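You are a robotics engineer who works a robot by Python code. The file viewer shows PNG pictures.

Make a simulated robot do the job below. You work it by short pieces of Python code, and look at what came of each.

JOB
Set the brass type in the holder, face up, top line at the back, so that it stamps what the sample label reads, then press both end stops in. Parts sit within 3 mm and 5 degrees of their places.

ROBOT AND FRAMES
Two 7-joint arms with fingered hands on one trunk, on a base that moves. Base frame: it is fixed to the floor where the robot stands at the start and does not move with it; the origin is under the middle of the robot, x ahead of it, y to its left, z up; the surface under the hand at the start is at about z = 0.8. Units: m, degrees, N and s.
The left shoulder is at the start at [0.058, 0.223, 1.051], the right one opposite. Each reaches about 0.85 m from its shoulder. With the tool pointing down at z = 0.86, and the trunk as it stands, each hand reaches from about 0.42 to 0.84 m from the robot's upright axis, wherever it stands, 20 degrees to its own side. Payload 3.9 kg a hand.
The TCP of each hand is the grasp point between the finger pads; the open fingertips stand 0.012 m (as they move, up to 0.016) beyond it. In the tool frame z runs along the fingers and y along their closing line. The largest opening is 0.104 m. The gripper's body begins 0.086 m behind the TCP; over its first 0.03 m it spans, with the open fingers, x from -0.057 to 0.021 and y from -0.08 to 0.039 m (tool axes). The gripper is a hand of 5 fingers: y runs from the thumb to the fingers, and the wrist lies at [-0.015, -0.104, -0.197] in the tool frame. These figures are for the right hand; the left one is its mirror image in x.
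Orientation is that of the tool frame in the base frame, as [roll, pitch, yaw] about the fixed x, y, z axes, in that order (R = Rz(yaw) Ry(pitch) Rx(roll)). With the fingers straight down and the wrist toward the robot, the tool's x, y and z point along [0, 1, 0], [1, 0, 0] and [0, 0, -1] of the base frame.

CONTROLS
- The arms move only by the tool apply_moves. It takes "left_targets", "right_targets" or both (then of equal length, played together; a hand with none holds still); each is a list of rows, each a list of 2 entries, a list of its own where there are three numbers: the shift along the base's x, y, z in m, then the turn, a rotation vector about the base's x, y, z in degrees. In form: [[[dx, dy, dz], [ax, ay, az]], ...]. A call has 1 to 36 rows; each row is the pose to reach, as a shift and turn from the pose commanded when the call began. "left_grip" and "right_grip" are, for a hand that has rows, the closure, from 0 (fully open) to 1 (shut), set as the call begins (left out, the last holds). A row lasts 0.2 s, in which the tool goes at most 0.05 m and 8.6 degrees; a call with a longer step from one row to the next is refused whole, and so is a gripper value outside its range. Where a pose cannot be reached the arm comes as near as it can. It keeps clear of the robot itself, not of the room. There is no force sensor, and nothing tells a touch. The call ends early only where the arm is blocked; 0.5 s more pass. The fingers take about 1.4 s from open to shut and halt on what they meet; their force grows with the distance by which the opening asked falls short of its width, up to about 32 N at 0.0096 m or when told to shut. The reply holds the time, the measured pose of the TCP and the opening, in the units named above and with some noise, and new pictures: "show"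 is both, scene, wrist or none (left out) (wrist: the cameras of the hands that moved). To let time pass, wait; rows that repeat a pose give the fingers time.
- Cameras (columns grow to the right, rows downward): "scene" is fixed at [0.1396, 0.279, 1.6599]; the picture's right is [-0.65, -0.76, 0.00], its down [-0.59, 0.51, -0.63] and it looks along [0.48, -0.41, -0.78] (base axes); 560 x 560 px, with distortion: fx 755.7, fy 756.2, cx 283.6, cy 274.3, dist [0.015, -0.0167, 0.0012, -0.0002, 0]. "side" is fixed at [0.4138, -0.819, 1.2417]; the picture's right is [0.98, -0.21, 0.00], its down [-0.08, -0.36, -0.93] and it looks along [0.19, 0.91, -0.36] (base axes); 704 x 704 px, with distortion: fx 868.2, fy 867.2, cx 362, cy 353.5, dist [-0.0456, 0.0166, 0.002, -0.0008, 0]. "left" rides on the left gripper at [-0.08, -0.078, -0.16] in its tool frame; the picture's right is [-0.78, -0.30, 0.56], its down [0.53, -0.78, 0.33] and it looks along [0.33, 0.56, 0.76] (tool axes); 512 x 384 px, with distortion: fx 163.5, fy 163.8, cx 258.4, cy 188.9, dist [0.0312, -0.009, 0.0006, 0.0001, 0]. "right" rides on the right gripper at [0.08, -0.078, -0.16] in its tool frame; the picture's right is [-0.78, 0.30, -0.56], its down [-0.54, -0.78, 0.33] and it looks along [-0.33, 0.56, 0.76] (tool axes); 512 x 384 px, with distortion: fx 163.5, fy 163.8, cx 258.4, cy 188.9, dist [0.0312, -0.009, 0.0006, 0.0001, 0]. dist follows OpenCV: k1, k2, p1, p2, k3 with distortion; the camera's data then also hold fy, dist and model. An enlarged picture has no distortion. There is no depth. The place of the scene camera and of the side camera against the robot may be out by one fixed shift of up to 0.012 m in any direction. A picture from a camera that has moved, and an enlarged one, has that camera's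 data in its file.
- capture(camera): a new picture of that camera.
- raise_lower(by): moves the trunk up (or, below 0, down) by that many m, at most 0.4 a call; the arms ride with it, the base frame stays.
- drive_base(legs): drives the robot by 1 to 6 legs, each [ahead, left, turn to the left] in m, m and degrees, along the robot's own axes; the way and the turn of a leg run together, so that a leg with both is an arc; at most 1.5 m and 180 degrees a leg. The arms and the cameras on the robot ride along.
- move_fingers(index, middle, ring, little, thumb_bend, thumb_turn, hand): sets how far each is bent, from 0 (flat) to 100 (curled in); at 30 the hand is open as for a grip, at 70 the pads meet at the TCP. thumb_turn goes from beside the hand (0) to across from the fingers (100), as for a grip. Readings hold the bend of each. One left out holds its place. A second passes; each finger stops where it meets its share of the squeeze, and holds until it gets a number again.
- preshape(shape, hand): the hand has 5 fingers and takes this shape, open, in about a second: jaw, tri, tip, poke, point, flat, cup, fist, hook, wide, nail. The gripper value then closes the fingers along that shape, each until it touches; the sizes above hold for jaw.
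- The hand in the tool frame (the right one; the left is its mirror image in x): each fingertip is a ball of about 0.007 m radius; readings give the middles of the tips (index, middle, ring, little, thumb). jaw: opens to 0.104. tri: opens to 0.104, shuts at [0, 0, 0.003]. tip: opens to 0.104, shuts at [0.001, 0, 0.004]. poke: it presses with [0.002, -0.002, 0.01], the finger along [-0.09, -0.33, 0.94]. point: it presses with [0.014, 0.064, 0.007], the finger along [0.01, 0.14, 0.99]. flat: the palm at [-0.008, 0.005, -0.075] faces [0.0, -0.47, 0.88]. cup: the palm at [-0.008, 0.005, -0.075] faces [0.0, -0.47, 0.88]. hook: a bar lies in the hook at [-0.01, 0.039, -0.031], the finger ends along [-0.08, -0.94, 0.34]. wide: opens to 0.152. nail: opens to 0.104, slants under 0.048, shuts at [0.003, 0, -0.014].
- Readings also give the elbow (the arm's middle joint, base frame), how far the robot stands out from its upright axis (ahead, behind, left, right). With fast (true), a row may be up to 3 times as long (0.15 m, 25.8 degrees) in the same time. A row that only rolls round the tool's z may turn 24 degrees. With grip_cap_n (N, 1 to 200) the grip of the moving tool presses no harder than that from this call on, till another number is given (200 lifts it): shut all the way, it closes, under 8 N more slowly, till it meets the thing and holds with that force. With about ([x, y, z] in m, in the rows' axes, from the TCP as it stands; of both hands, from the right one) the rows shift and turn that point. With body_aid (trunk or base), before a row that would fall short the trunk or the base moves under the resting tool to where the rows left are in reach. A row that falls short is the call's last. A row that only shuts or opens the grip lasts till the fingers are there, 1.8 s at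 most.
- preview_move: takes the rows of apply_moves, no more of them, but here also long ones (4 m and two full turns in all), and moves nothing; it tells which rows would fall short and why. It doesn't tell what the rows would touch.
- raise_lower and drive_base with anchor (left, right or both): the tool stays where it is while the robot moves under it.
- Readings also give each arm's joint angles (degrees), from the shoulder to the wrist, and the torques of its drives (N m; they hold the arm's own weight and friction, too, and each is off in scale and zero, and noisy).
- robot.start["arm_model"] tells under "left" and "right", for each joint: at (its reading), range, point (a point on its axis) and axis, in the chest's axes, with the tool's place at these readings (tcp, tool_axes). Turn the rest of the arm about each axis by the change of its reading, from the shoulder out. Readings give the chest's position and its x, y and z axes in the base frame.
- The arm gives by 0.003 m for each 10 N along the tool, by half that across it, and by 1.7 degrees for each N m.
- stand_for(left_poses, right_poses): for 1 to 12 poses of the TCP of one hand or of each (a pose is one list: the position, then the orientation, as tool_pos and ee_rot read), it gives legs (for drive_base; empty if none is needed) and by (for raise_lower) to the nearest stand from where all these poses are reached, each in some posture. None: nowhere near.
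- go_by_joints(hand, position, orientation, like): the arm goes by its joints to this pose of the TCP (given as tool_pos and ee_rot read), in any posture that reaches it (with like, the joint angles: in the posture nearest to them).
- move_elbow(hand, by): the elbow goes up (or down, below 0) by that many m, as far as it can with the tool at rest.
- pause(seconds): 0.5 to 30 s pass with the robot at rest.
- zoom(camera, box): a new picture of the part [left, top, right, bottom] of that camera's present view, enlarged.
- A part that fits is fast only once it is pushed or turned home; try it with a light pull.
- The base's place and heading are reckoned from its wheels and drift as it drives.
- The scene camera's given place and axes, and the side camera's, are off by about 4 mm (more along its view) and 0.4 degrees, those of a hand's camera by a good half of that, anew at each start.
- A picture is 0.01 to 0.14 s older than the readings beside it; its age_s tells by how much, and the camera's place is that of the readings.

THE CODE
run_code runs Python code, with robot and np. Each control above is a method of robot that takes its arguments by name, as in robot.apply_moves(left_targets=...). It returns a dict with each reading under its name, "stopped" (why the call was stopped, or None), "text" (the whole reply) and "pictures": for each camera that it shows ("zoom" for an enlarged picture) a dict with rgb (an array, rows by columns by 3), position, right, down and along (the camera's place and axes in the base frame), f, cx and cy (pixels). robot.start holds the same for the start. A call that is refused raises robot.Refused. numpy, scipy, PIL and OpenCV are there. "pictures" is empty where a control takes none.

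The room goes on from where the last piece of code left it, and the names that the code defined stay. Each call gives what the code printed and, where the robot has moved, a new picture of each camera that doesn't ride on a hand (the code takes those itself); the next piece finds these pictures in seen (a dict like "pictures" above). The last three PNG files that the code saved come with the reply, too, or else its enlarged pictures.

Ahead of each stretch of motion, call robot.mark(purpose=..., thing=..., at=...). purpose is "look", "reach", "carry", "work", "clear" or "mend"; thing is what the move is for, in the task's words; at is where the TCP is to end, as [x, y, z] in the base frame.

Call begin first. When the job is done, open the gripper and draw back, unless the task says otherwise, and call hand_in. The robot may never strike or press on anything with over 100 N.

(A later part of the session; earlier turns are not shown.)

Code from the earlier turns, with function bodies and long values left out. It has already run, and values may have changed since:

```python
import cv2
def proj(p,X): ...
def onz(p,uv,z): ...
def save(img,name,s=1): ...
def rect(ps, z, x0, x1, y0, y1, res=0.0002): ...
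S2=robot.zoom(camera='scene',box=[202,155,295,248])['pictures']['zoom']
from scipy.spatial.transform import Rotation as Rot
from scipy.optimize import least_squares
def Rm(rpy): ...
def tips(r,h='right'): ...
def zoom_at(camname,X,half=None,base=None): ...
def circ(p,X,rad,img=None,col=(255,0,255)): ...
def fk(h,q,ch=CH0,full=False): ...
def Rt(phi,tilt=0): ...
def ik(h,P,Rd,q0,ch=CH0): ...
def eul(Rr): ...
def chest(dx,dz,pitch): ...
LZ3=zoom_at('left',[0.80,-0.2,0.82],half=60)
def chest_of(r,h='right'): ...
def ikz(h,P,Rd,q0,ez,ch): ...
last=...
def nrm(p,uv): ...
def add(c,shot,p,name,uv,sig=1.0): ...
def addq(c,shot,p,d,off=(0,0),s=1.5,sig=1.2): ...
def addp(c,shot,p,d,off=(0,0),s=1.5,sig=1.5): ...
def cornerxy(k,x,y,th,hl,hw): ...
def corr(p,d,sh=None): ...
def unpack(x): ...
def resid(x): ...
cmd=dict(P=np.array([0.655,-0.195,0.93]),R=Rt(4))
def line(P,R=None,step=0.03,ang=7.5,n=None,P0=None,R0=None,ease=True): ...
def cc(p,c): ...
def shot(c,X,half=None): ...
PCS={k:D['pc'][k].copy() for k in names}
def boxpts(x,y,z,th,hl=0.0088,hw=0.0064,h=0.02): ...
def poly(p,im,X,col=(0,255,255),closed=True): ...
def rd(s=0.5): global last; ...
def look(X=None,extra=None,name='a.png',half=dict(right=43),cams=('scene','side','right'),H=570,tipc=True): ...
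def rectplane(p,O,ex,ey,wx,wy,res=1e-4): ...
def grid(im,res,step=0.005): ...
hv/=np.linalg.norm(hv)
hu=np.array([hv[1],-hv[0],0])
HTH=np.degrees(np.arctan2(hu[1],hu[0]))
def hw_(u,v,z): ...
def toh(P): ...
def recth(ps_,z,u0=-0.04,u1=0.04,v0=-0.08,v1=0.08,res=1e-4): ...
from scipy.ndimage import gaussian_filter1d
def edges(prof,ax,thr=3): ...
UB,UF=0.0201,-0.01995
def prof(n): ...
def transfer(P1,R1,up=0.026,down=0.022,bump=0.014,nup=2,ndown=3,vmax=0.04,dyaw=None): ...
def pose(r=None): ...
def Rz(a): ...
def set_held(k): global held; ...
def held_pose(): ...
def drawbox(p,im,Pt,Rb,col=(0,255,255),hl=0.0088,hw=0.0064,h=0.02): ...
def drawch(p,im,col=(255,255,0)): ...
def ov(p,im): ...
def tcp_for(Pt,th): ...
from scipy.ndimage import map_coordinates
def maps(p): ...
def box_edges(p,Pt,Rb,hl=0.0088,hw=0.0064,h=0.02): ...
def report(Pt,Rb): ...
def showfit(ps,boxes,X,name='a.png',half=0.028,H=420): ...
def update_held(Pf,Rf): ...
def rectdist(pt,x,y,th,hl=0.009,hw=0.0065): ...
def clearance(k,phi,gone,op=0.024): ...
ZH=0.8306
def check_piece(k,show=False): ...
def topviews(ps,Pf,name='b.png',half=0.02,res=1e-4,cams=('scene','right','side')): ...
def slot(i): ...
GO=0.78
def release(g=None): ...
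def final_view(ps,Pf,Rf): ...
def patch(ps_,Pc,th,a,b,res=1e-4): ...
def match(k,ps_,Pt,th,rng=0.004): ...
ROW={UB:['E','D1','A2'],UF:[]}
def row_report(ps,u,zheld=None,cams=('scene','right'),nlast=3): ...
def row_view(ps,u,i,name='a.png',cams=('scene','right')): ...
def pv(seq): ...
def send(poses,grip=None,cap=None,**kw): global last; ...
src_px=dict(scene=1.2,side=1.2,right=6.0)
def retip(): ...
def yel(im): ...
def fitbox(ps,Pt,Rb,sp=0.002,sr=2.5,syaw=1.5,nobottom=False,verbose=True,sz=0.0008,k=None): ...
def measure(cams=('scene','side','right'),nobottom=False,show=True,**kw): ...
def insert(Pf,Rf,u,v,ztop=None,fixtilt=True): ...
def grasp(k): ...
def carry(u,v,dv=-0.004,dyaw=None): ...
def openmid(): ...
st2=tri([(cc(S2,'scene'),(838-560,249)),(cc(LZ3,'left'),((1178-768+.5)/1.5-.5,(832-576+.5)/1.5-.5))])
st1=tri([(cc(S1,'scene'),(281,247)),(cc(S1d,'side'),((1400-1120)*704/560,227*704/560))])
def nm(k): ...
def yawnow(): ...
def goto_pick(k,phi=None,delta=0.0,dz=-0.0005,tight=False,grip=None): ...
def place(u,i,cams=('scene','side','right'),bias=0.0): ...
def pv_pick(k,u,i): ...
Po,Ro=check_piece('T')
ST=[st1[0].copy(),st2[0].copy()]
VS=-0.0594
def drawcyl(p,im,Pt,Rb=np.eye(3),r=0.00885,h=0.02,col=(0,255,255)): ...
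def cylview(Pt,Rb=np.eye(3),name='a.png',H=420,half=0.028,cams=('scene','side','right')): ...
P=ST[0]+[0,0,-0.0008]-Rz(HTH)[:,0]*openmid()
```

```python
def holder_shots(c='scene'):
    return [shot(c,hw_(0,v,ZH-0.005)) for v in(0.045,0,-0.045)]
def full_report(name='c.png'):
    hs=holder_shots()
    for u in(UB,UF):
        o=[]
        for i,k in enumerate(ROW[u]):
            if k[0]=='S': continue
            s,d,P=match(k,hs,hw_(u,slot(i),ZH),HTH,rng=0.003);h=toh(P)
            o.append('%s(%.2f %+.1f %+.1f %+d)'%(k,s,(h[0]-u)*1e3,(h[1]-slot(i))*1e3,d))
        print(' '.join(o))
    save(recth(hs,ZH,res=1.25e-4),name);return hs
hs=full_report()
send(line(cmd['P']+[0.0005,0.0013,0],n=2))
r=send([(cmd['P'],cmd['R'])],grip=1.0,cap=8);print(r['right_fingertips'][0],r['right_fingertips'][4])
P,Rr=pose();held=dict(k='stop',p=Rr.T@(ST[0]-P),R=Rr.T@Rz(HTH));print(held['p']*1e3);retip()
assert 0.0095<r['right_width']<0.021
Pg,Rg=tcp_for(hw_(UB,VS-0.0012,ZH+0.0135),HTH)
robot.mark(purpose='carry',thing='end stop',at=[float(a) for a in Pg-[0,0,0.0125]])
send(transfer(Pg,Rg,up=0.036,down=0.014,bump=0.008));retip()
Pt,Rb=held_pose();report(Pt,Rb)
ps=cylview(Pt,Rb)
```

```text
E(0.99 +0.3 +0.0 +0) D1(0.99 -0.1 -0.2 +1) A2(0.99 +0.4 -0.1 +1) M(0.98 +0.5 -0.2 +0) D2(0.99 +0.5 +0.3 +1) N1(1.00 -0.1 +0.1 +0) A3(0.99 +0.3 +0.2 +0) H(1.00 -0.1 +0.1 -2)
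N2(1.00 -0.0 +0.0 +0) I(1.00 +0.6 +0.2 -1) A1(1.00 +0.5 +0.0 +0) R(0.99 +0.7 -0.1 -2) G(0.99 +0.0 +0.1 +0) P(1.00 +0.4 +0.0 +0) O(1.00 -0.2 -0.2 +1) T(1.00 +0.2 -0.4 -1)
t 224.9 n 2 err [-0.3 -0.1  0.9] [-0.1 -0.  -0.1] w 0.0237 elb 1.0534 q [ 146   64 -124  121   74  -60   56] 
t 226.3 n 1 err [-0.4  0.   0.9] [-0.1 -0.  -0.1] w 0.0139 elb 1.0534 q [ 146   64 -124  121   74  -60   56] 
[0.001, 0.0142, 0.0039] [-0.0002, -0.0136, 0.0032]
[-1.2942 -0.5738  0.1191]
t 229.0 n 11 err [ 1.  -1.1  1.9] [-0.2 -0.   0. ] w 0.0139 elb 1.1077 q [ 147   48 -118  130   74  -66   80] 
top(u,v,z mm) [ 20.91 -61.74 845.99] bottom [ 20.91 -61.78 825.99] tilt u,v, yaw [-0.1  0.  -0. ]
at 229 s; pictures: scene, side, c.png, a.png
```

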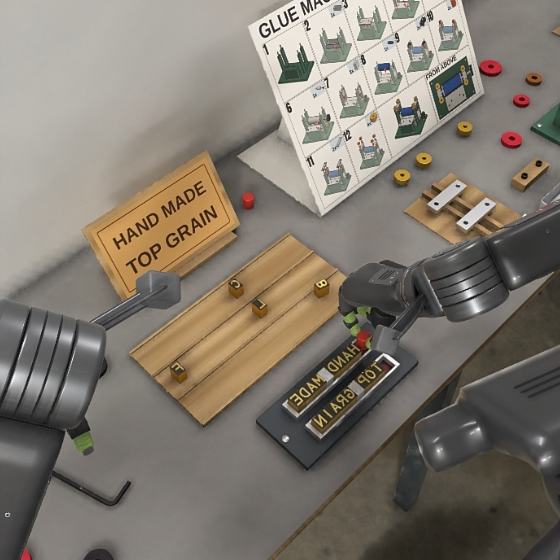

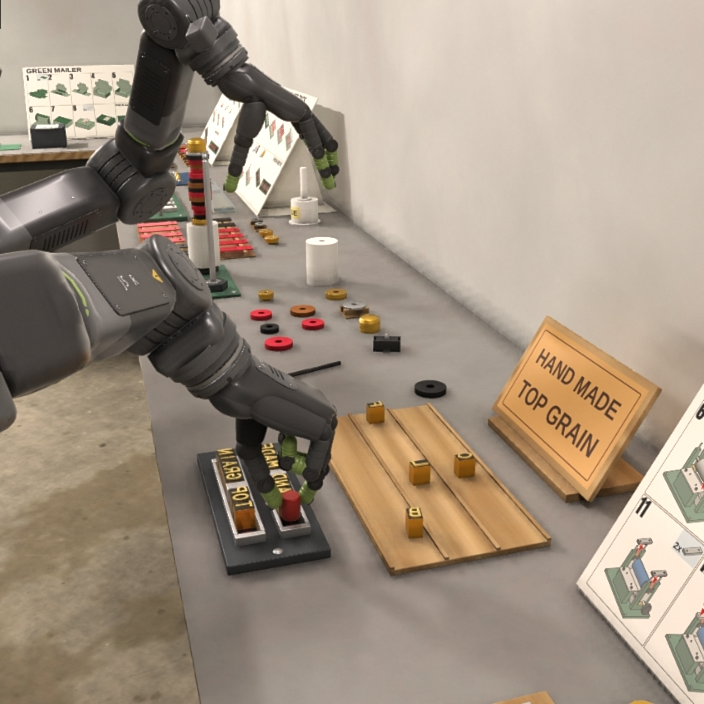

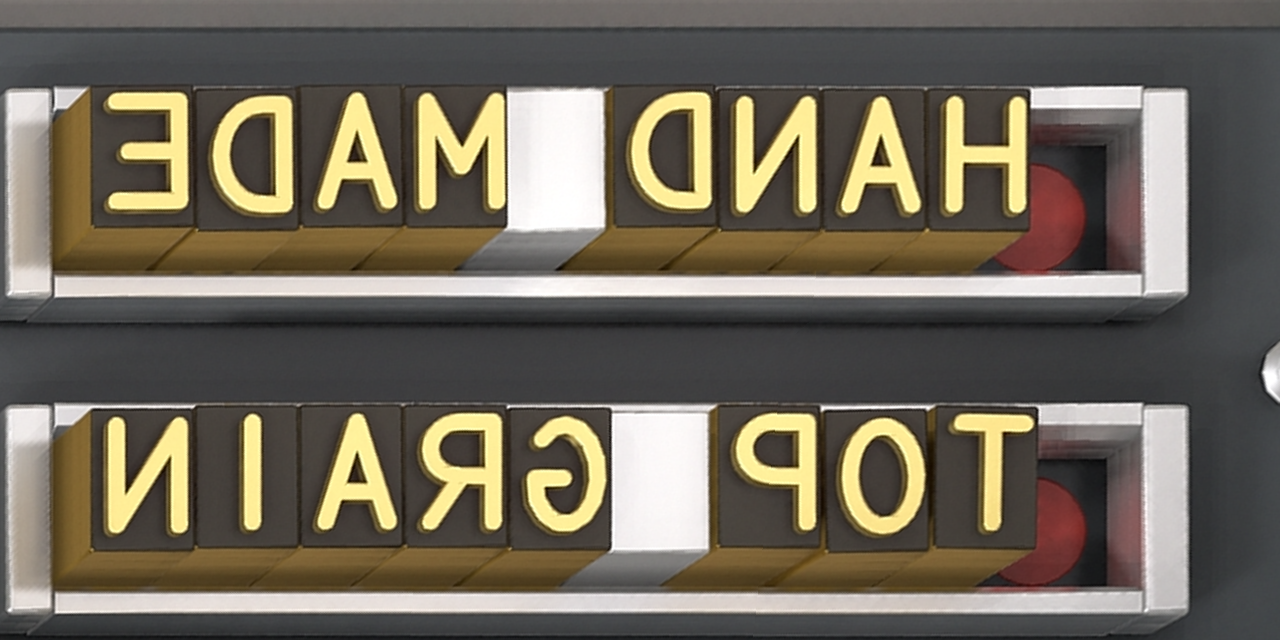

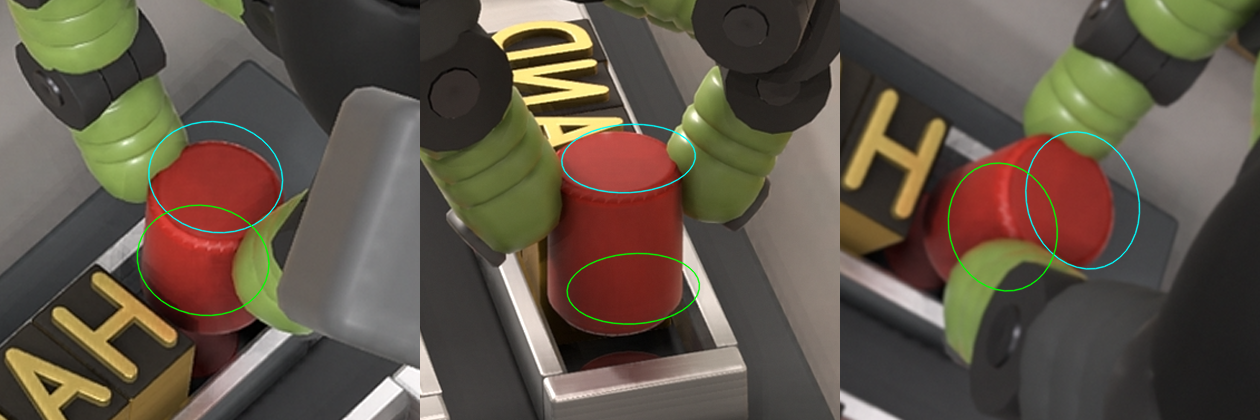

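```python
def cylpts(r=0.009,h=0.0202,b=0.0009):
    t=np.linspace(0,2*np.pi,48,endpoint=False);out=[]
    for rr_,z in((r-b,0),(r-0.3*b,-0.3*b),(r,-b),(r,-h+b),(r-0.3*b,-h+0.3*b),(r-b,-h)):
        out.append(np.c_[rr_*np.cos(t),rr_*np.sin(t),np.full(48,z)])
    return np.vstack(out)
CYL=cylpts()
def fitcyl(ps,Pt,Rb,zmin=None,rngs=(22,12,6,4)):
    cs=list(ps);x=np.zeros(5+2*len(cs));spx=np.repeat([src_px[c] for c in cs],2)
    cur=lambda x:(Pt+x[:3],Rot.from_rotvec(np.r_[x[3:5],0]).as_matrix()@Rb)
    for rng in rngs:
        P_,R_=cur(x);M=[];used=[]
        for ci,(c,p) in enumerate(ps.items()):
            f=cv2.GaussianBlur(p['rgb'].astype(np.float32),(0,0),0.7)
            red=np.clip(((f[...,0]-np.maximum(f[...,1],f[...,2]))/(f[...,0]+10)-0.12)/0.35,0,1);green=maps(p)[1]
            uv=proj(p,P_+CYL@R_.T)+x[5+2*ci:7+2*ci];idx=cv2.convexHull(uv.astype(np.float32),returnPoints=False).ravel();c0=uv.mean(0);cnt=0
            for a,b in zip(idx,np.roll(idx,-1)):
                L=np.linalg.norm(uv[b]-uv[a])
                if L<0.5: continue
                t=(uv[b]-uv[a])/L;n=np.array([t[1],-t[0]]);n=n if n@(uv[a]-c0)>0 else -n
                m=max(1,int(L/7))
                for s in (np.arange(m)+0.5)/m:
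                    X=CYL[a]+(CYL[b]-CYL[a])*s
                    if zmin is not None and (P_+R_@X)[2]<zmin: continue
                    u0=uv[a]+(uv[b]-uv[a])*s;o=np.arange(-rng-3,rng+3.1,0.5);w=u0+o[:,None]*n
                    g=lambda m_:map_coordinates(m_,[w[:,1],w[:,0]],order=1,mode='nearest')
                    pr=g(red);dg=-gaussian_filter1d(pr,1.5,order=1)*2;dg[:6]=0;dg[-6:]=0;i=int(np.argmax(dg))
                    if dg[i]<0.15 or i<6 or g(green)[max(0,i-4):i+12].max()>0.3: continue
                    M.append((p,X,u0+o[i]*n,n,ci));cnt+=1
            used.append(cnt)
        def res(x):
            P_,R_=cur(x);e=np.array([(proj(p,P_+R_@X)[0]+x[5+2*ci:7+2*ci]-u)@n for p,X,u,n,ci in M])
            k=max(1.2,rng/4);e=np.sign(e)*np.sqrt(np.log1p((e/k)**2))*k
            return np.r_[e*0.6,x[:3]/0.002,np.degrees(x[3:5])/3,x[5:]/spx]
        x=least_squares(res,x,x_scale=[1e-3]*3+[0.02]*2+[1]*(2*len(cs))).x
    print('cyl d',np.round(x[:3]*1e3,1),np.round(np.degrees(x[3:5]),1),used,np.round(x[5:],1));return cur(x)
def showcyl(ps,Pt,Rb,name='a.png',H=420,half=0.022):
    ims=[];X=Pt-[0,0,0.008]
    for c,p in ps.items():
        u=proj(p,X)[0];hp_=half*p['f']/((X-p['position'])@p['along']);s=H/(2*hp_)
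        im=cv2.warpAffine(p['rgb'],np.array([[s,0,H/2-s*u[0]],[0,s,H/2-s*u[1]]]),(H,H),flags=cv2.INTER_CUBIC)
        uv=(proj(p,Pt+CYL@Rb.T)-u)*s+H/2
        cv2.polylines(im,[np.round(cv2.convexHull(uv.astype(np.float32))*16).astype(np.int32)],True,(0,255,255),1,cv2.LINE_AA,4);ims.append(im)
    save(np.hstack(ims),name)
Pf,Rf=fitcyl(ps,Pt,Rb);report(Pf,Rf);showcyl(ps,Pf,Rf)
```

```text
cyl d [-1.7  1.  -1.2] [0.7 1.5] [37, 45, 27] [-0.2 -0.2 -0.3  0.2 -4.5 -4.8]
top(u,v,z mm) [ 19.27 -60.6  844.81] bottom [ 18.78 -60.35 824.82] tilt u,v, yaw [0.7 1.4 0. ]
at 229 s; pictures: a.png
```

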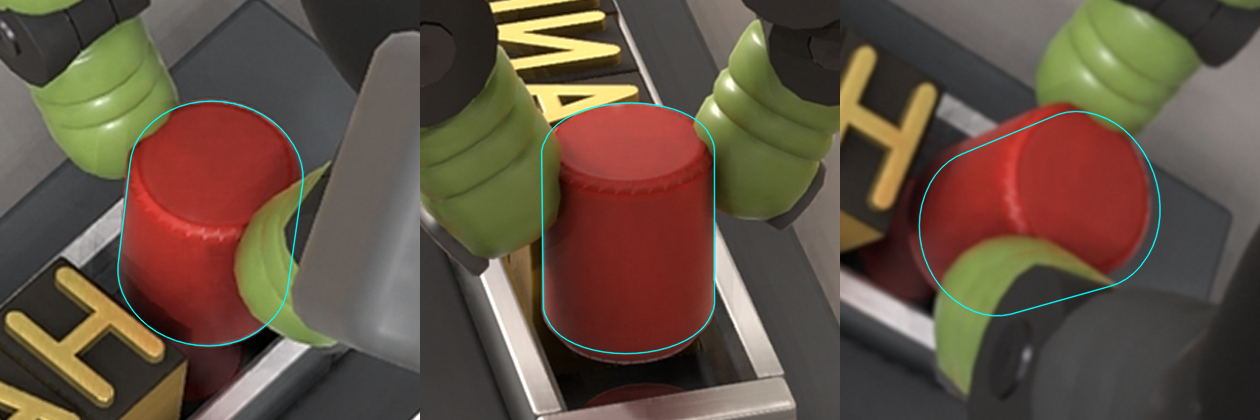

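```python
def insert_stop(Pf,Rf,u,v,ztop):
    h=toh(Pf-Rf[:,2]*0.016);e=pose()[0]-cmd['P'];P0=cmd['P']
    d=(u-h[0]+0.5*e@hu)*hu+(v-h[1]+0.5*e@hv)*hv;dz=np.array([0,0,ztop-Pf[2]+0.4*e[2]]);R1=cmd['R']
    return send([(P0+d+dz*f,R1) for f in(0.08,0.25,0.5,0.75,0.92,1.0)])
update_held(Pf,Rf)
insert_stop(Pf,Rf,UB,-0.0589,0.8318)
print(last['right_fingertips'][0],last['right_fingertips'][4],last['right_joint torques'])
Pt,Rb=held_pose();report(Pt,Rb)
ps={c:shot(c,Pt-[0,0,0.008],43 if c=='right' else None) for c in('scene','side','right')}
Pf,Rf=fitcyl(ps,Pt,Rb,zmin=0.822);report(Pf,Rf);showcyl(ps,Pf,Rf,H=520)
```

```text
t 230.7 n 6 err [-0.4  0.9  1. ] [-0.2  0.1 -0. ] w 0.0137 elb 1.1034 q [ 145   48 -119  130   71  -66   82] 
[0.0001, 0.014, 0.0038] [0.0013, -0.0136, 0.0026] [10.99, -2.52, 5.23, -1.66, -0.64, 0.02, 0.14]
top(u,v,z mm) [ 19.73 -57.63 831.72] bottom [ 19.19 -57.37 811.73] tilt u,v, yaw [0.7 1.5 0. ]
cyl d [ 1.2 -0.4  1. ] [-0.1  0.3] [19, 20, 19] [-0.3 -0.4 -0.3  0.2  1.2 -2.9]
top(u,v,z mm) [ 20.94 -58.11 832.72] bottom [ 20.31 -57.89 812.74] tilt u,v, yaw [0.6 1.8 0. ]
at 231 s; pictures: scene, side, a.png
```

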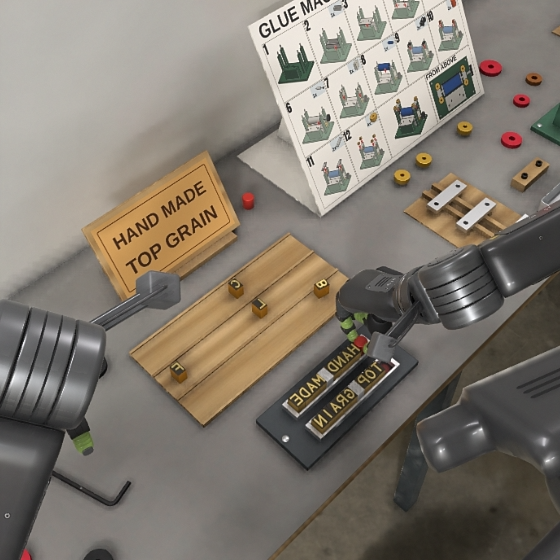

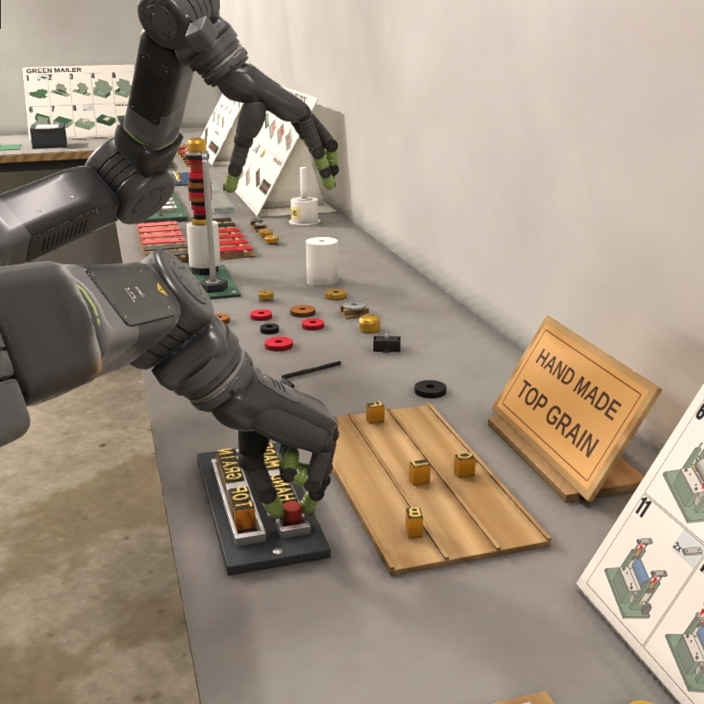

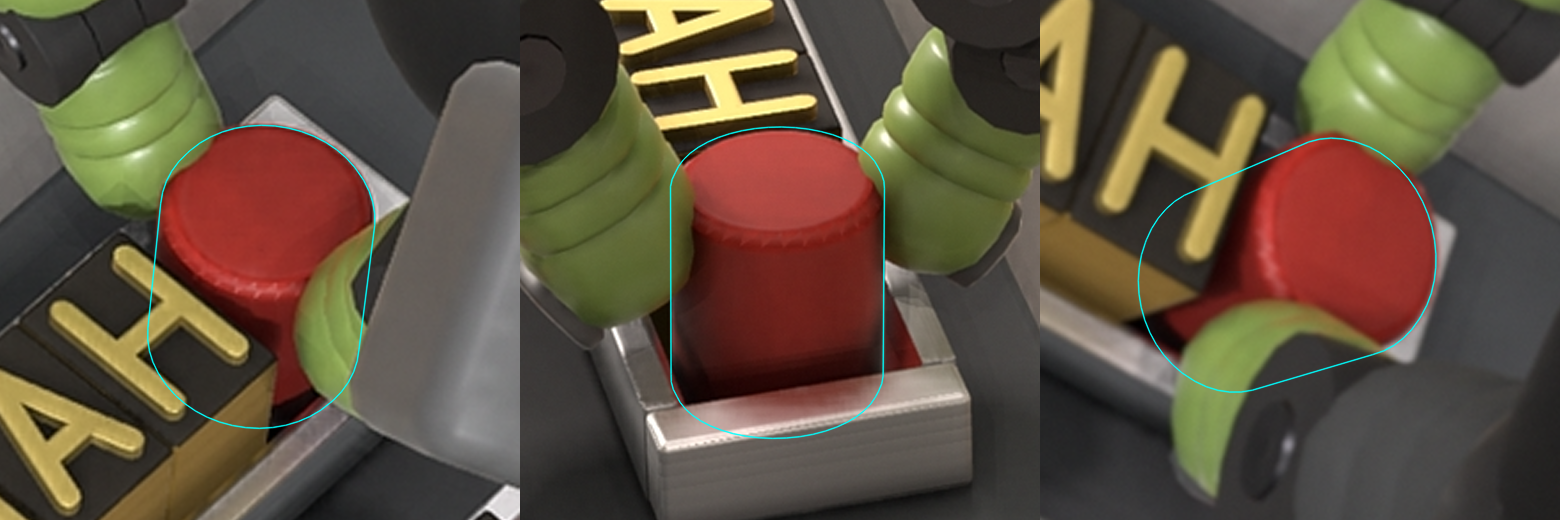

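```python
update_held(Pf,Rf)
send(line(cmd['P']-0.0003*hu-0.0008*hv-[0,0,0.0012],n=2))
Pt,Rb=held_pose()
robot.mark(purpose='clear',thing='end stop',at=[float(v) for v in cmd['P']])
r=send([(cmd['P'],cmd['R'])],grip=GO)
ps={c:shot(c,Pt-[0,0,0.008],43 if c=='right' else None) for c in('scene','side','right')}
Pf,Rf=fitcyl(ps,Pt,np.eye(3),zmin=0.822);report(Pf,Rf);showcyl(ps,Pf,Rf,H=420)
STB=Pf.copy()
ps2={c:shot(c,ST[1]-[0,0,0.008]) for c in('scene',)};ps2['left']=cc(LZ3,'left');src_px['left']=1.5
P2,R2=fitcyl(ps2,np.r_[ST[1][:2],0.824],np.eye(3));print(P2);showcyl(ps2,P2,R2,name='b.png',H=300)
print(onz(cc(S2,'scene'),(838-560,249),0.8224),onz(cc(LZ3,'left'),((1178-768+.5)/1.5-.5,(832-576+.5)/1.5-.5),0.8224))
```

```text
t 231.2 n 2 err [-0.3  1.4  2. ] [-0.2 -0.   0. ] w 0.0141 elb 1.1057 q [ 145   48 -119  130   71  -66   82] 
t 232.6 n 1 err [-0.4  0.9  0.3] [-0.2  0.1 -0. ] w 0.0227 elb 1.1057 q [ 144   48 -119  130   71  -66   82] 
cyl d [-0.8 -1.2  0.2] [ 1.  -0.5] [29, 36, 30] [-0.8 -0.7 -0.8  0.5  5.6 -3.5]
top(u,v,z mm) [ 19.95 -59.56 832.68] bottom [ 20.17 -59.24 812.68] tilt u,v, yaw [ 1.  -0.5 -4.9]
cyl d [0.2 0.3 2.2] [1.3 1.5] [66, 58] [-0.4  0.3  0.7 -1. ]
[ 0.8048 -0.2078  0.8262]
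[[ 0.8073 -0.2101  0.8224]] [[ 0.807  -0.2106  0.8224]]
at 233 s; pictures: scene, side, a.png, b.png
```

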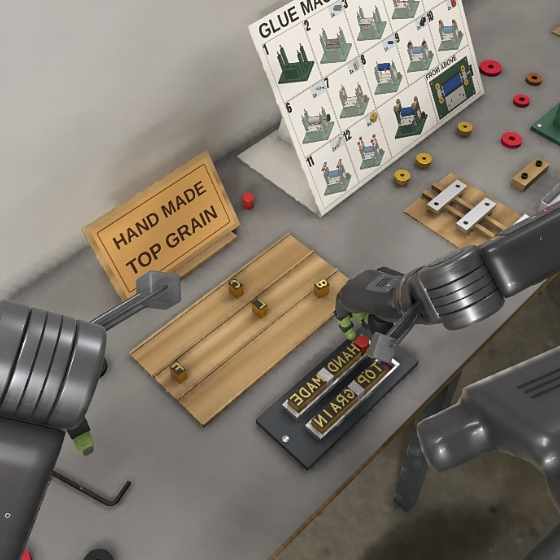

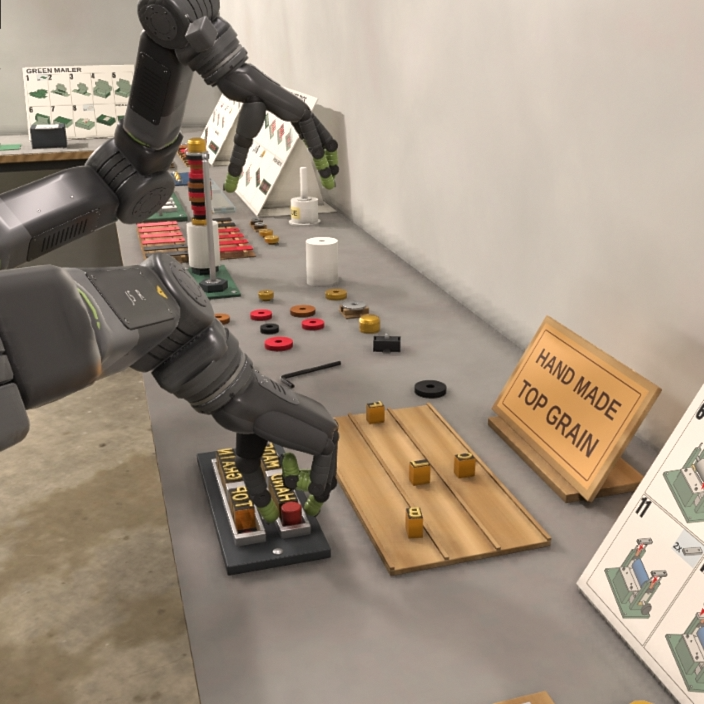

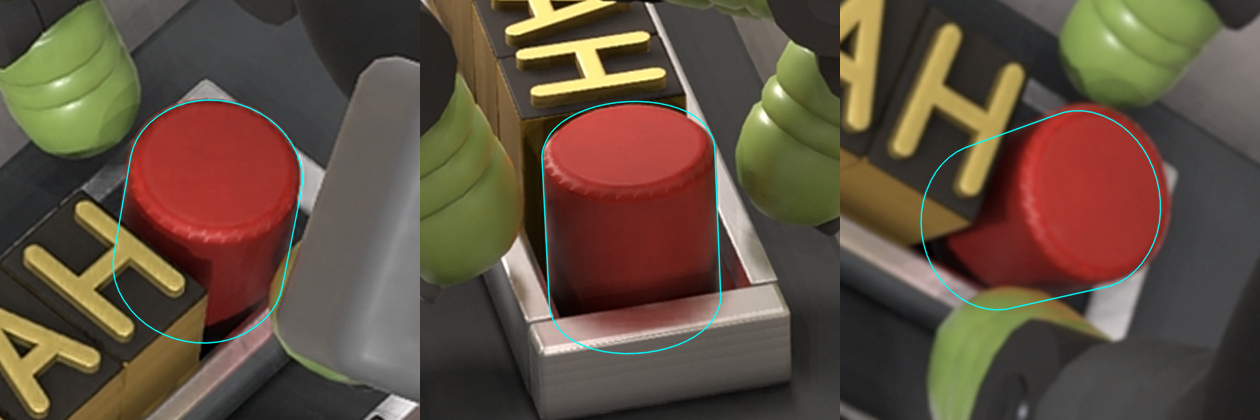

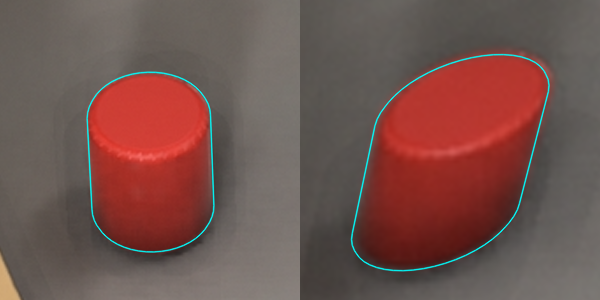

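```python
ST[1]=np.array([0.8071,-0.2103,0.8224])
R2_=Rt(-4,-2.5);print(R2_[:,2])
Ph=ST[1]+[0,0,0.018]-R2_[:,1]*openmid()
rows=transfer(Ph+[0,0.004,0.0],R2_,up=0.02,down=0.012,ndown=2,bump=0.018)
rows[-1]=(Ph,R2_);rows[-2]=(rows[-2][0]-[0,0.002,0],R2_)
for P,_ in rows[4:]: print(np.round(P,3),end='')
pr=[[[float(v) for v in (P-cmd['P'])],[float(v) for v in Rot.from_matrix(R@cmd['R'].T).as_rotvec(degrees=True)]] for P,R in rows+[(Ph-[0,0,0.021],R2_)]]
t=robot.preview_move(right_targets=pr)['text'];print(t.split('\n')[0]);assert 'every row' in t
robot.mark(purpose='reach',thing='end stop',at=[float(v) for v in ST[1]])
send(rows)
print(np.round((tips(last)[[0,4]].mean(0)-ST[1])*1e3,1))
ps=cylview(ST[1],cams=('scene','right'),half=0.035)
save(robot.capture(camera='right')['pictures']['right']['rgb'],'b.png',1.5)
```

```text
[-0.003  -0.0435 -0.999 ]
[ 0.565 -0.166  0.866][ 0.6   -0.172  0.868][ 0.636 -0.178  0.869][ 0.671 -0.184  0.87 ][ 0.707 -0.19   0.869][ 0.742 -0.195  0.867][ 0.778 -0.201  0.864][ 0.8   -0.205  0.86 ][ 0.808 -0.206  0.852][ 0.808 -0.208  0.845][ 0.808 -0.21   0.84 ]every row is in reach
t 236.0 n 15 err [-1.   1.1  0.5] [-0.2  0.2  0.2] w 0.0231 elb 1.0433 q [ 120   17 -110   41   90  -58   31] 
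[ 0.   1.9 15. ]
at 236 s; pictures: scene, side, a.png, b.png
```

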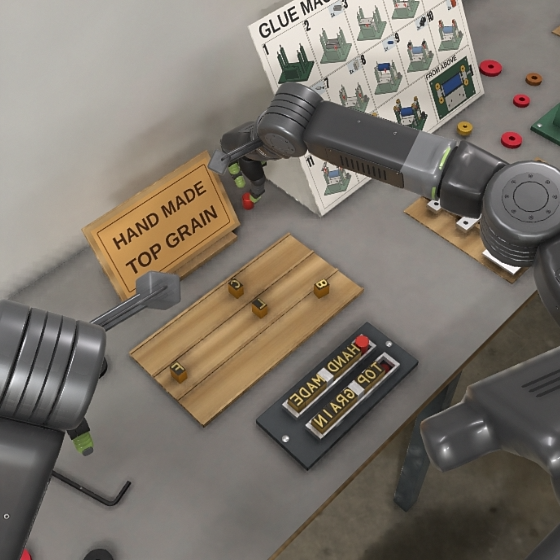

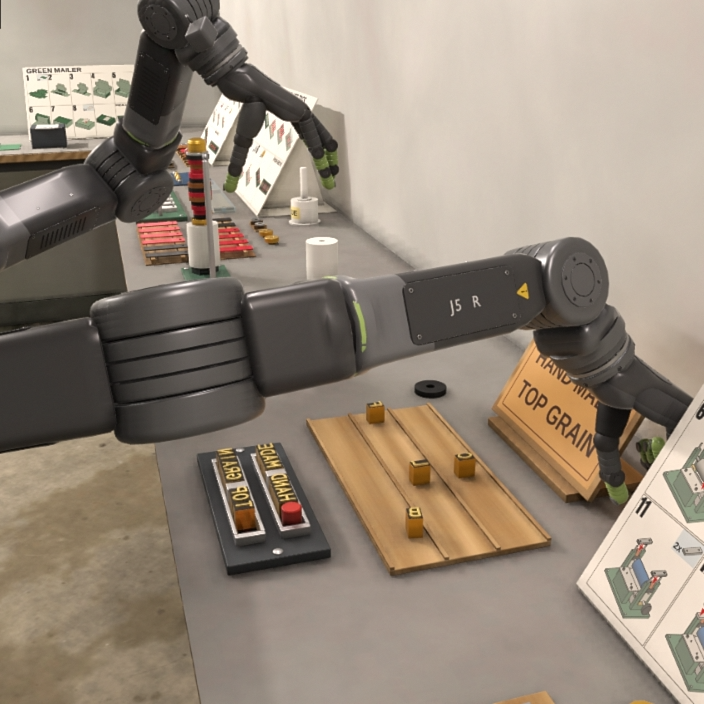

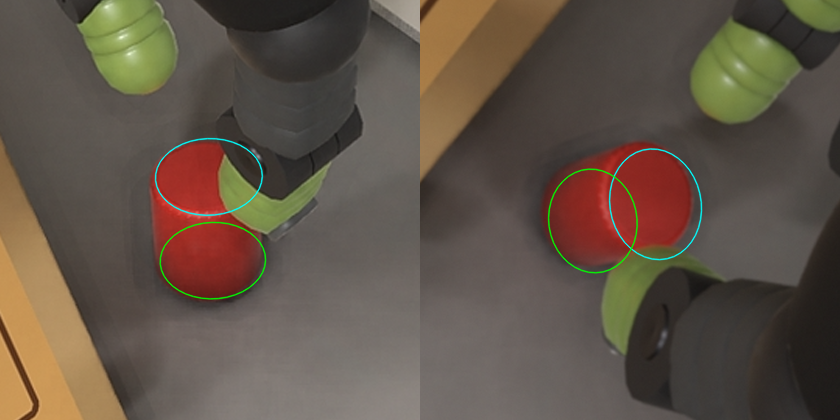

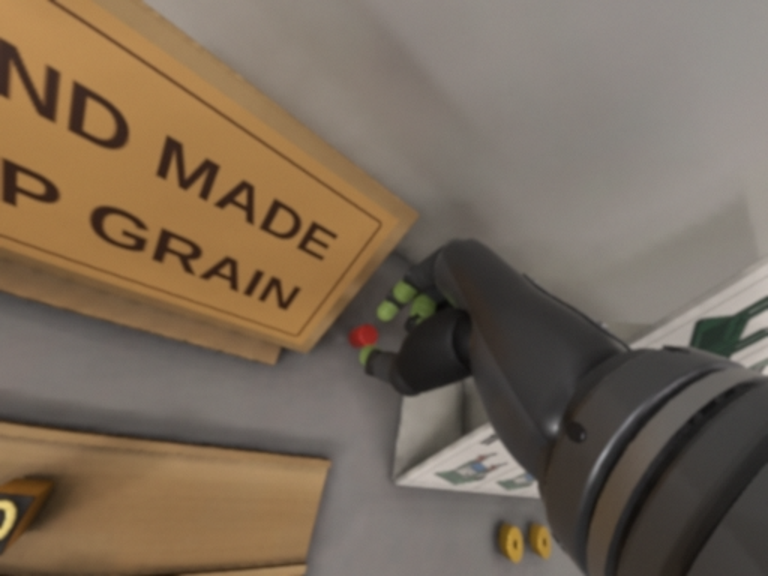

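```python
ST[1]=np.array([0.8067,-0.2096,0.8224])
P=ST[1]+[0.0003,-0.0004,-0.0012]-R2_[:,1]*openmid()
send(line(P,n=4));print(np.round((tips(last)[[0,4]].mean(0)-ST[1])*1e3,1))
r=send([(cmd['P'],cmd['R'])],grip=1.0,cap=8);print(r['right_fingertips'][0],r['right_fingertips'][4])
assert 0.0095<r['right_width']<0.021
P,Rr=pose();held=dict(k='stop',p=Rr.T@(ST[1]-P),R=Rr.T@Rz(-4));print(held['p']*1e3);retip()
Rg=Rt(HTH,-2.5);Pg=hw_(UF,VS-0.0008,ZH+0.0150)-Rg@held['p']
robot.mark(purpose='carry',thing='end stop',at=[float(a) for a in Pg-[0,0,0.0135]])
rows=transfer(Pg,Rg,up=0.034,down=0.014,bump=0.012)
for j in range(1,6): rows[j]=(rows[j][0]+[0,0.003,0],rows[j][1])
send(rows);retip()
Pt,Rb=held_pose();report(Pt,Rb)
ps={c:shot(c,Pt-[0,0,0.008],43 if c=='right' else None) for c in('scene','side','right')}
CYL=cylpts(h=0.0208)
Pf,Rf=fitcyl(ps,Pt,Rb);report(Pf,Rf);showcyl(ps,Pf,Rf)
```

```text
t 237.9 n 4 err [-1.  -1.2 -1.4] [-0.2  0.1  0.2] w 0.0231 elb 1.0365 q [ 120   18 -114   44   91  -55   33] 
[-0.7 -0.8 -6.1]
t 239.2 n 1 err [-0.9 -1.2 -1.4] [-0.2  0.1  0.2] w 0.0123 elb 1.0373 q [ 120   18 -114   44   91  -55   33] 
[0.0015, 0.0144, 0.0041] [0.0014, -0.0141, 0.0031]
[ 1.5384  0.8871 -2.677 ]
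t 243.4 n 17 err [-1.   0.4 -0.3] [0.1 0.  0. ] w 0.0133 elb 1.1084 q [ 146   50 -116  138   72  -72   84] 
top(u,v,z mm) [-20.22 -59.75 845.31] bottom [-20.19 -59.65 825.31] tilt u,v, yaw [ 0.3 -0.1 -0.2]
cyl d [-0.3 -0.9  0.6] [0.1 2.8] [36, 47, 33] [-0.2 -0.8 -0.4  0.3 -8.4 -4.3]
top(u,v,z mm) [-20.59 -60.62 845.89] bottom [-21.52 -60.39 825.91] tilt u,v, yaw [ 0.6  2.7 -0.2]
at 243 s; pictures: scene, side, a.png
```

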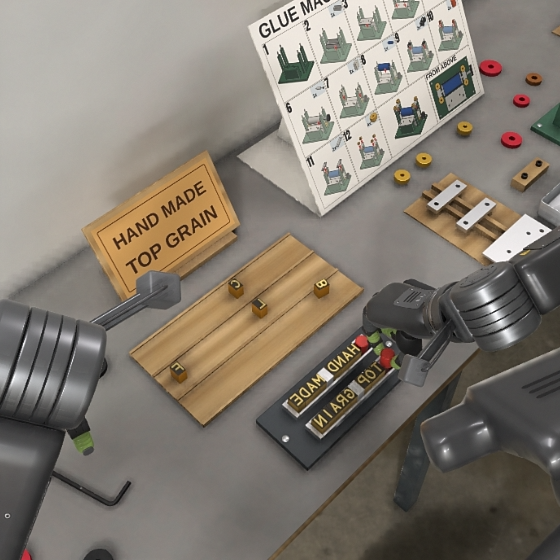

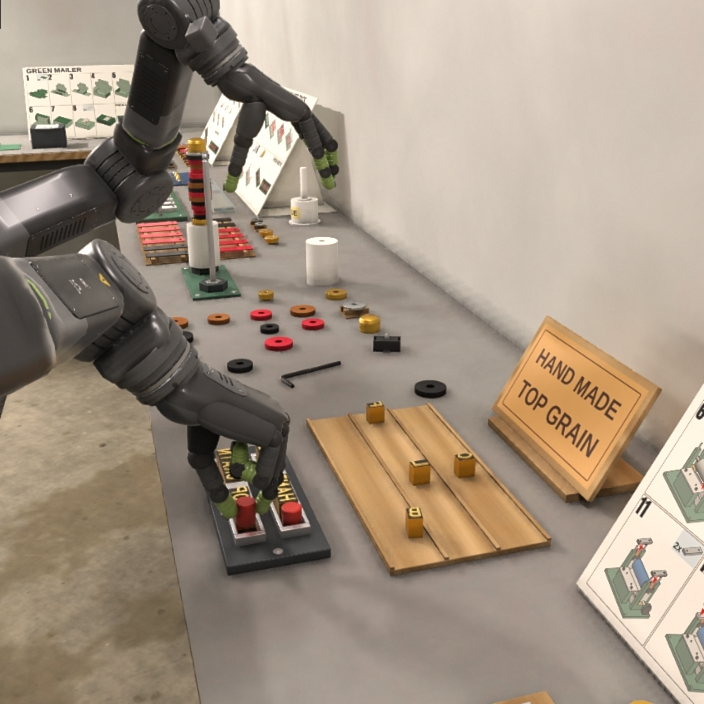

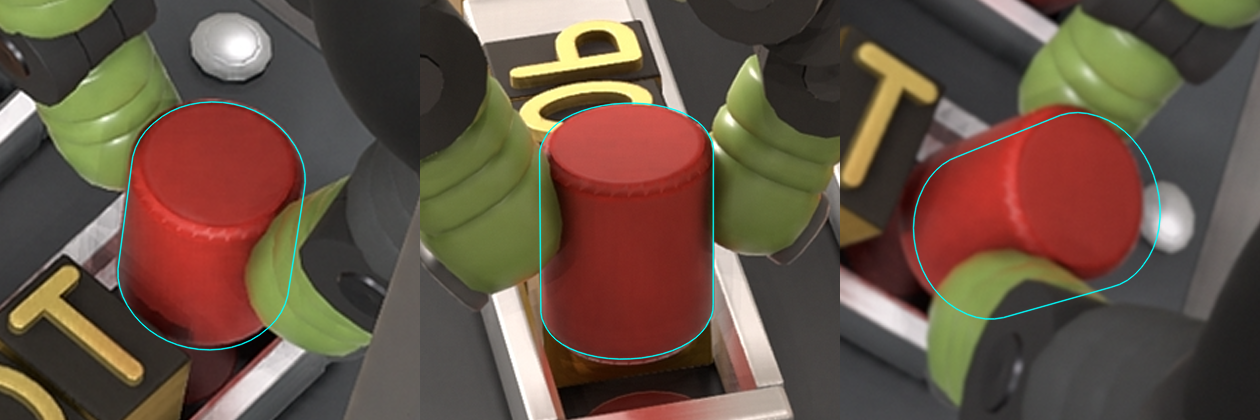

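```python
update_held(Pf,Rf)
dR=Rot.from_rotvec(-2.2*hv,degrees=True).as_matrix();Pm=pose()[0];mid=Pf-Rf[:,2]*0.014
h=toh(mid);e=Pm-cmd['P'];P0=cmd['P']+((mid-Pm)-dR@(mid-Pm))
d=(UF-h[0]+0.5*e@hu)*hu+(-0.0593-h[1]+0.5*e@hv)*hv;dz=np.array([0,0,0.8330-Pf[2]]);R1=dR@cmd['R']
send([(P0+d+dz*f,R1) for f in(0.08,0.25,0.5,0.75,0.92,1.0)])
Pt,Rb=held_pose();report(Pt,Rb)
ps={c:shot(c,Pt-[0,0,0.008],43 if c=='right' else None) for c in('scene','side','right')}
Pf,Rf=fitcyl(ps,Pt,Rb,zmin=0.822);report(Pf,Rf);showcyl(ps,Pf,Rf)
```

```text
t 244.7 n 6 err [-0.8  1.2  1.8] [0.1 0.1 0. ] w 0.0137 elb 1.103 q [ 144   50 -117  140   67  -72   88] 
top(u,v,z mm) [-20.02 -58.47 835.11] bottom [-20.22 -58.24 815.11] tilt u,v, yaw [ 0.6  0.6 -0.2]
cyl d [0.5 0.1 0.6] [1.5 3.7] [21, 29, 21] [ -0.7  -1.4  -0.8   0.2 -10.3   1.8]
top(u,v,z mm) [-19.56 -58.41 835.71] bottom [-21.01 -57.57 815.78] tilt u,v, yaw [ 2.4  4.2 -0.1]
at 245 s; pictures: scene, side, a.png
```

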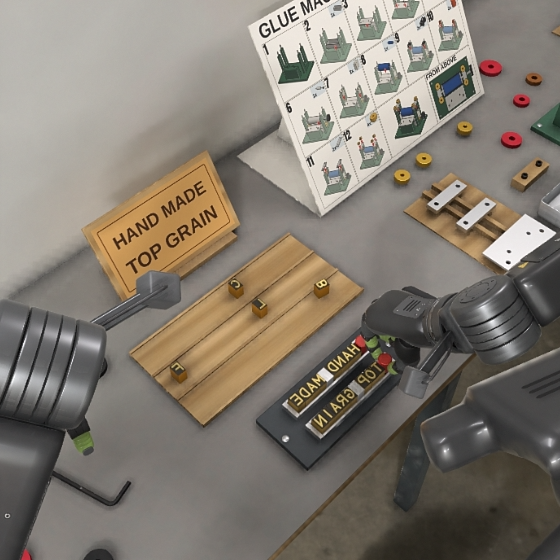

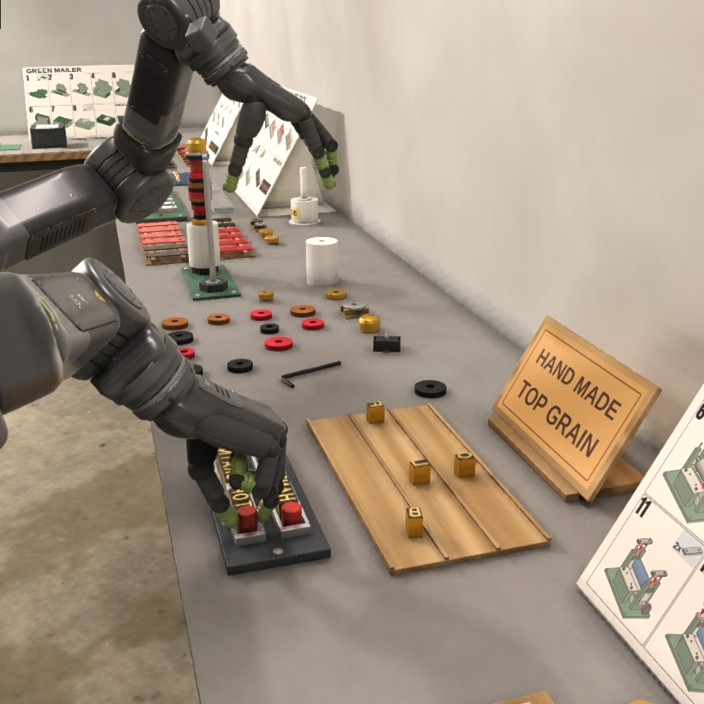

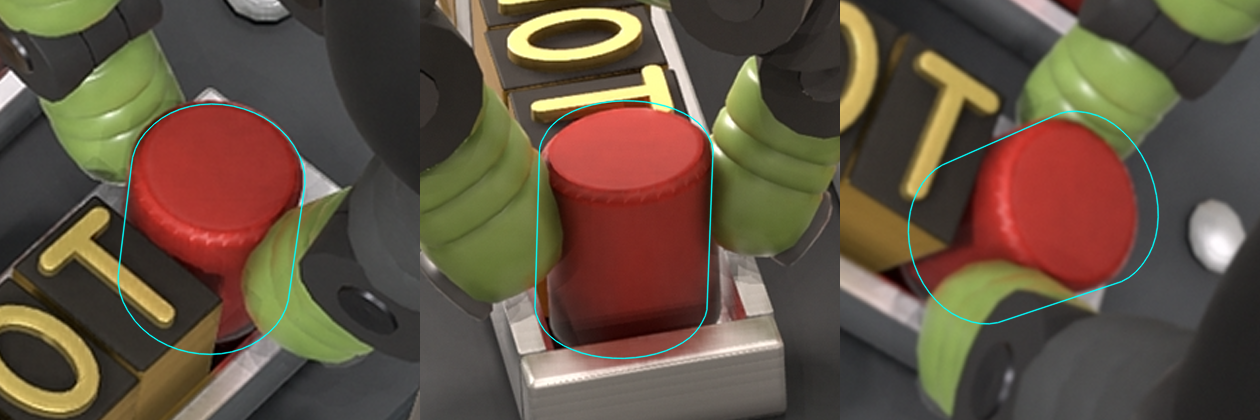

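```python
send(line(cmd['P']-0.0006*hv-[0,0,0.002],n=2))
Pt,Rb=held_pose();report(Pt,Rb)
robot.mark(purpose='clear',thing='end stop',at=[float(v) for v in cmd['P']])
r=send([(cmd['P'],cmd['R'])],grip=GO)
def topring(ps,Pt,name='b.png',res=6e-5):
    ims=[]
    for c,p in ps.items():
        im=patch([p],Pt,HTH,0.012,0.012,res);n=im.shape[0]//2
        cv2.circle(im,(n,n),int(0.0075/res),(0,255,255),1,cv2.LINE_AA);ims.append(im)
    return np.hstack(ims)
def stops_view(zs=(0.8324,0.8324),name='a.png'):
    out=[]
    for u,z in zip((UB,UF),zs):
        Pt=hw_(u,VS,z);pp={c:shot(c,Pt-[0,0,0.005]) for c in('scene','side')};out.append(topring(pp,Pt))
    save(np.hstack(out),name)
stops_view()
ps={c:shot(c,Pt-[0,0,0.008],43 if c=='right' else None) for c in('scene','side','right')}
showcyl(ps,hw_(UF,VS,0.8324),np.eye(3),name='b.png')
```

```text
t 245.6 n 2 err [-0.   1.5  2.1] [0.1 0.1 0. ] w 0.0138 elb 1.1002 q [ 144   50 -117  140   66  -72   88] 
top(u,v,z mm) [-19.25 -58.83 833.41] bottom [-19.44 -58.61 813.41] tilt u,v, yaw [ 0.6  0.6 -0.2]
t 246.9 n 1 err [-0.3  0.8  1. ] [0.1 0.1 0. ] w 0.0224 elb 1.0998 q [ 144   50 -117  140   66  -72   88]
at 247 s; pictures: scene, side, a.png, b.png
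```

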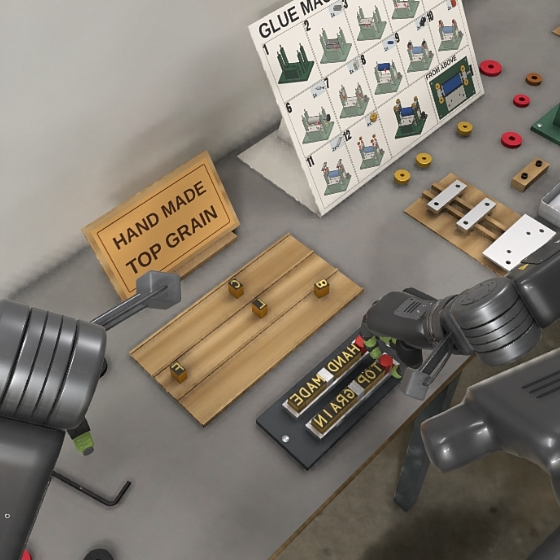

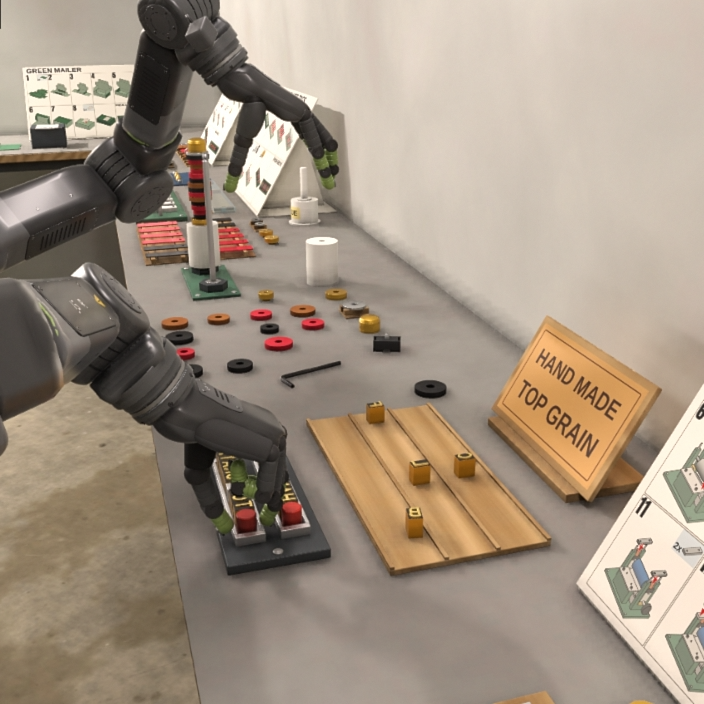

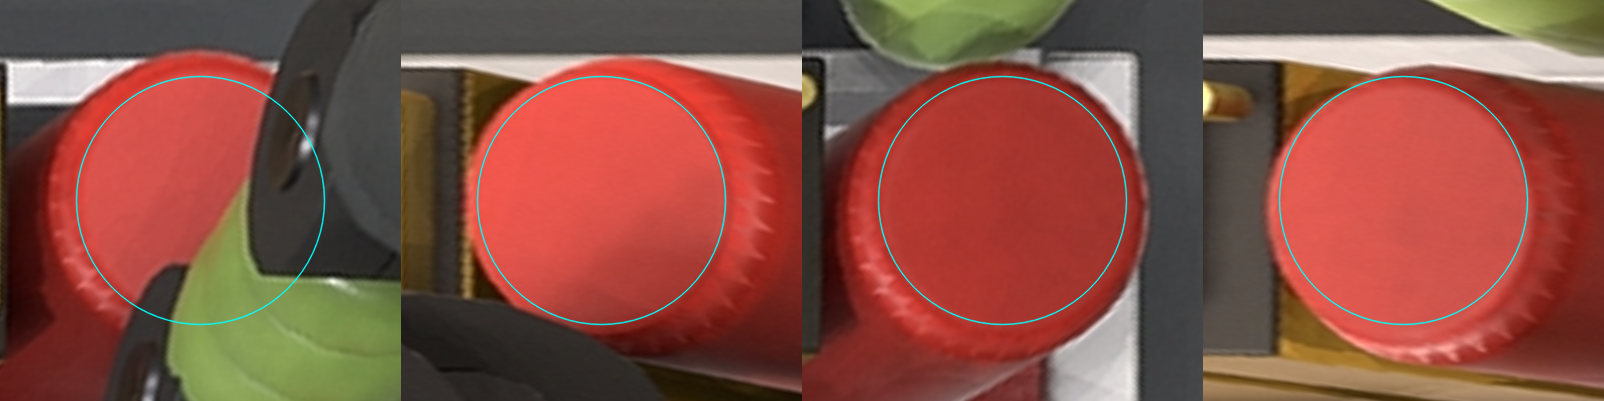

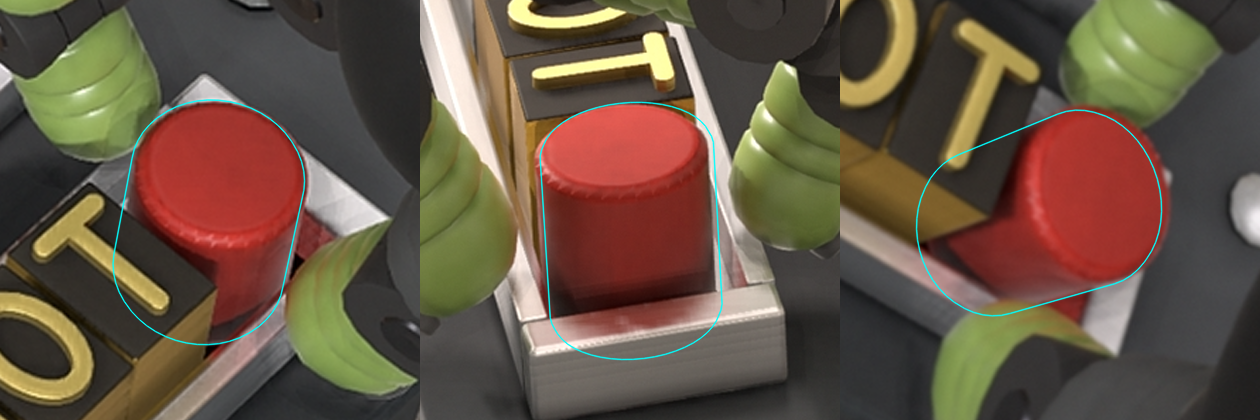

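```python
PK=np.array([0.002,-0.002,0.010]);Rp=Rt(HTH)
def pk(u,z): return hw_(u,VS,z)-Rp@PK
robot.mark(purpose='reach',thing='end stop',at=[float(v) for v in pk(UF,0.8324)])
P0=cmd['P'].copy();R0=cmd['R']
send([(P0+[0,0,0.008],R0),(P0+[0,0,0.02],R0),(pk(UF,0.8324+0.02),Rp)])
r=robot.preshape(shape='poke',hand='right');last=r
print(r['right_fingertips'],r['right_bend'],r['right_width'])
send(line(pk(UF,0.8324+0.005),n=3))
print(last['right_fingertips'],last['right_bend'],last['right_joint torques']);TQ0=np.array(last['right_joint torques'])
def pokeview(u,name='a.png'):
    X=hw_(u,VS,0.8354);ims=[];ps={}
    for c in('scene','side','right'):
        p=shot(c,X,43 if c=='right' else None);ps[c]=p;im=circ(p,tips(last)[0],0.007)
        uv=proj(p,X)[0];ims.append(cv2.getRectSubPix(im,(380,380),(float(uv[0]),float(uv[1]))))
    save(np.hstack(ims),name);return ps
print(toh(tips(last)[0])*1e3)
ps=pokeview(UF)
```

```text
t 248.1 n 3 err [0.7 1.4 0.6] [ 0.3 -0.1  0.1] w 0.0227 elb 1.1049 q [ 147   52 -113  136   76  -71   81] 
[[0.001, 0.007, 0.0055], [-0.0094, -0.003, -0.045], [-0.0248, -0.0066, -0.0517], [-0.0369, -0.008, -0.0564], [0.0127, 0.002, -0.0379]] [65.0, 92.0, 92.0, 93.0, 100.0, 93.0] 0.0
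t 250.8 n 3 err [-1.1  0.1  0.2] [ 0.2 -0.1 -0.1] w 0.0 elb 1.0997 q [ 145   53 -114  137   73  -71   83] 
[[0.0013, -0.0001, 0.0032], [-0.0089, -0.0044, -0.0467], [-0.0247, -0.0069, -0.055], [-0.0372, -0.0088, -0.0606], [0.0055, -0.0031, -0.0415]] [71.0, 93.0, 95.0, 96.0, 100.0, 100.0] [10.33, -3.05, 5.33, -1.81, -0.68, -0.1, 0.23]
[-19.0903 -59.8888 844.4044]
at 251 s; pictures: scene, side, a.png
```

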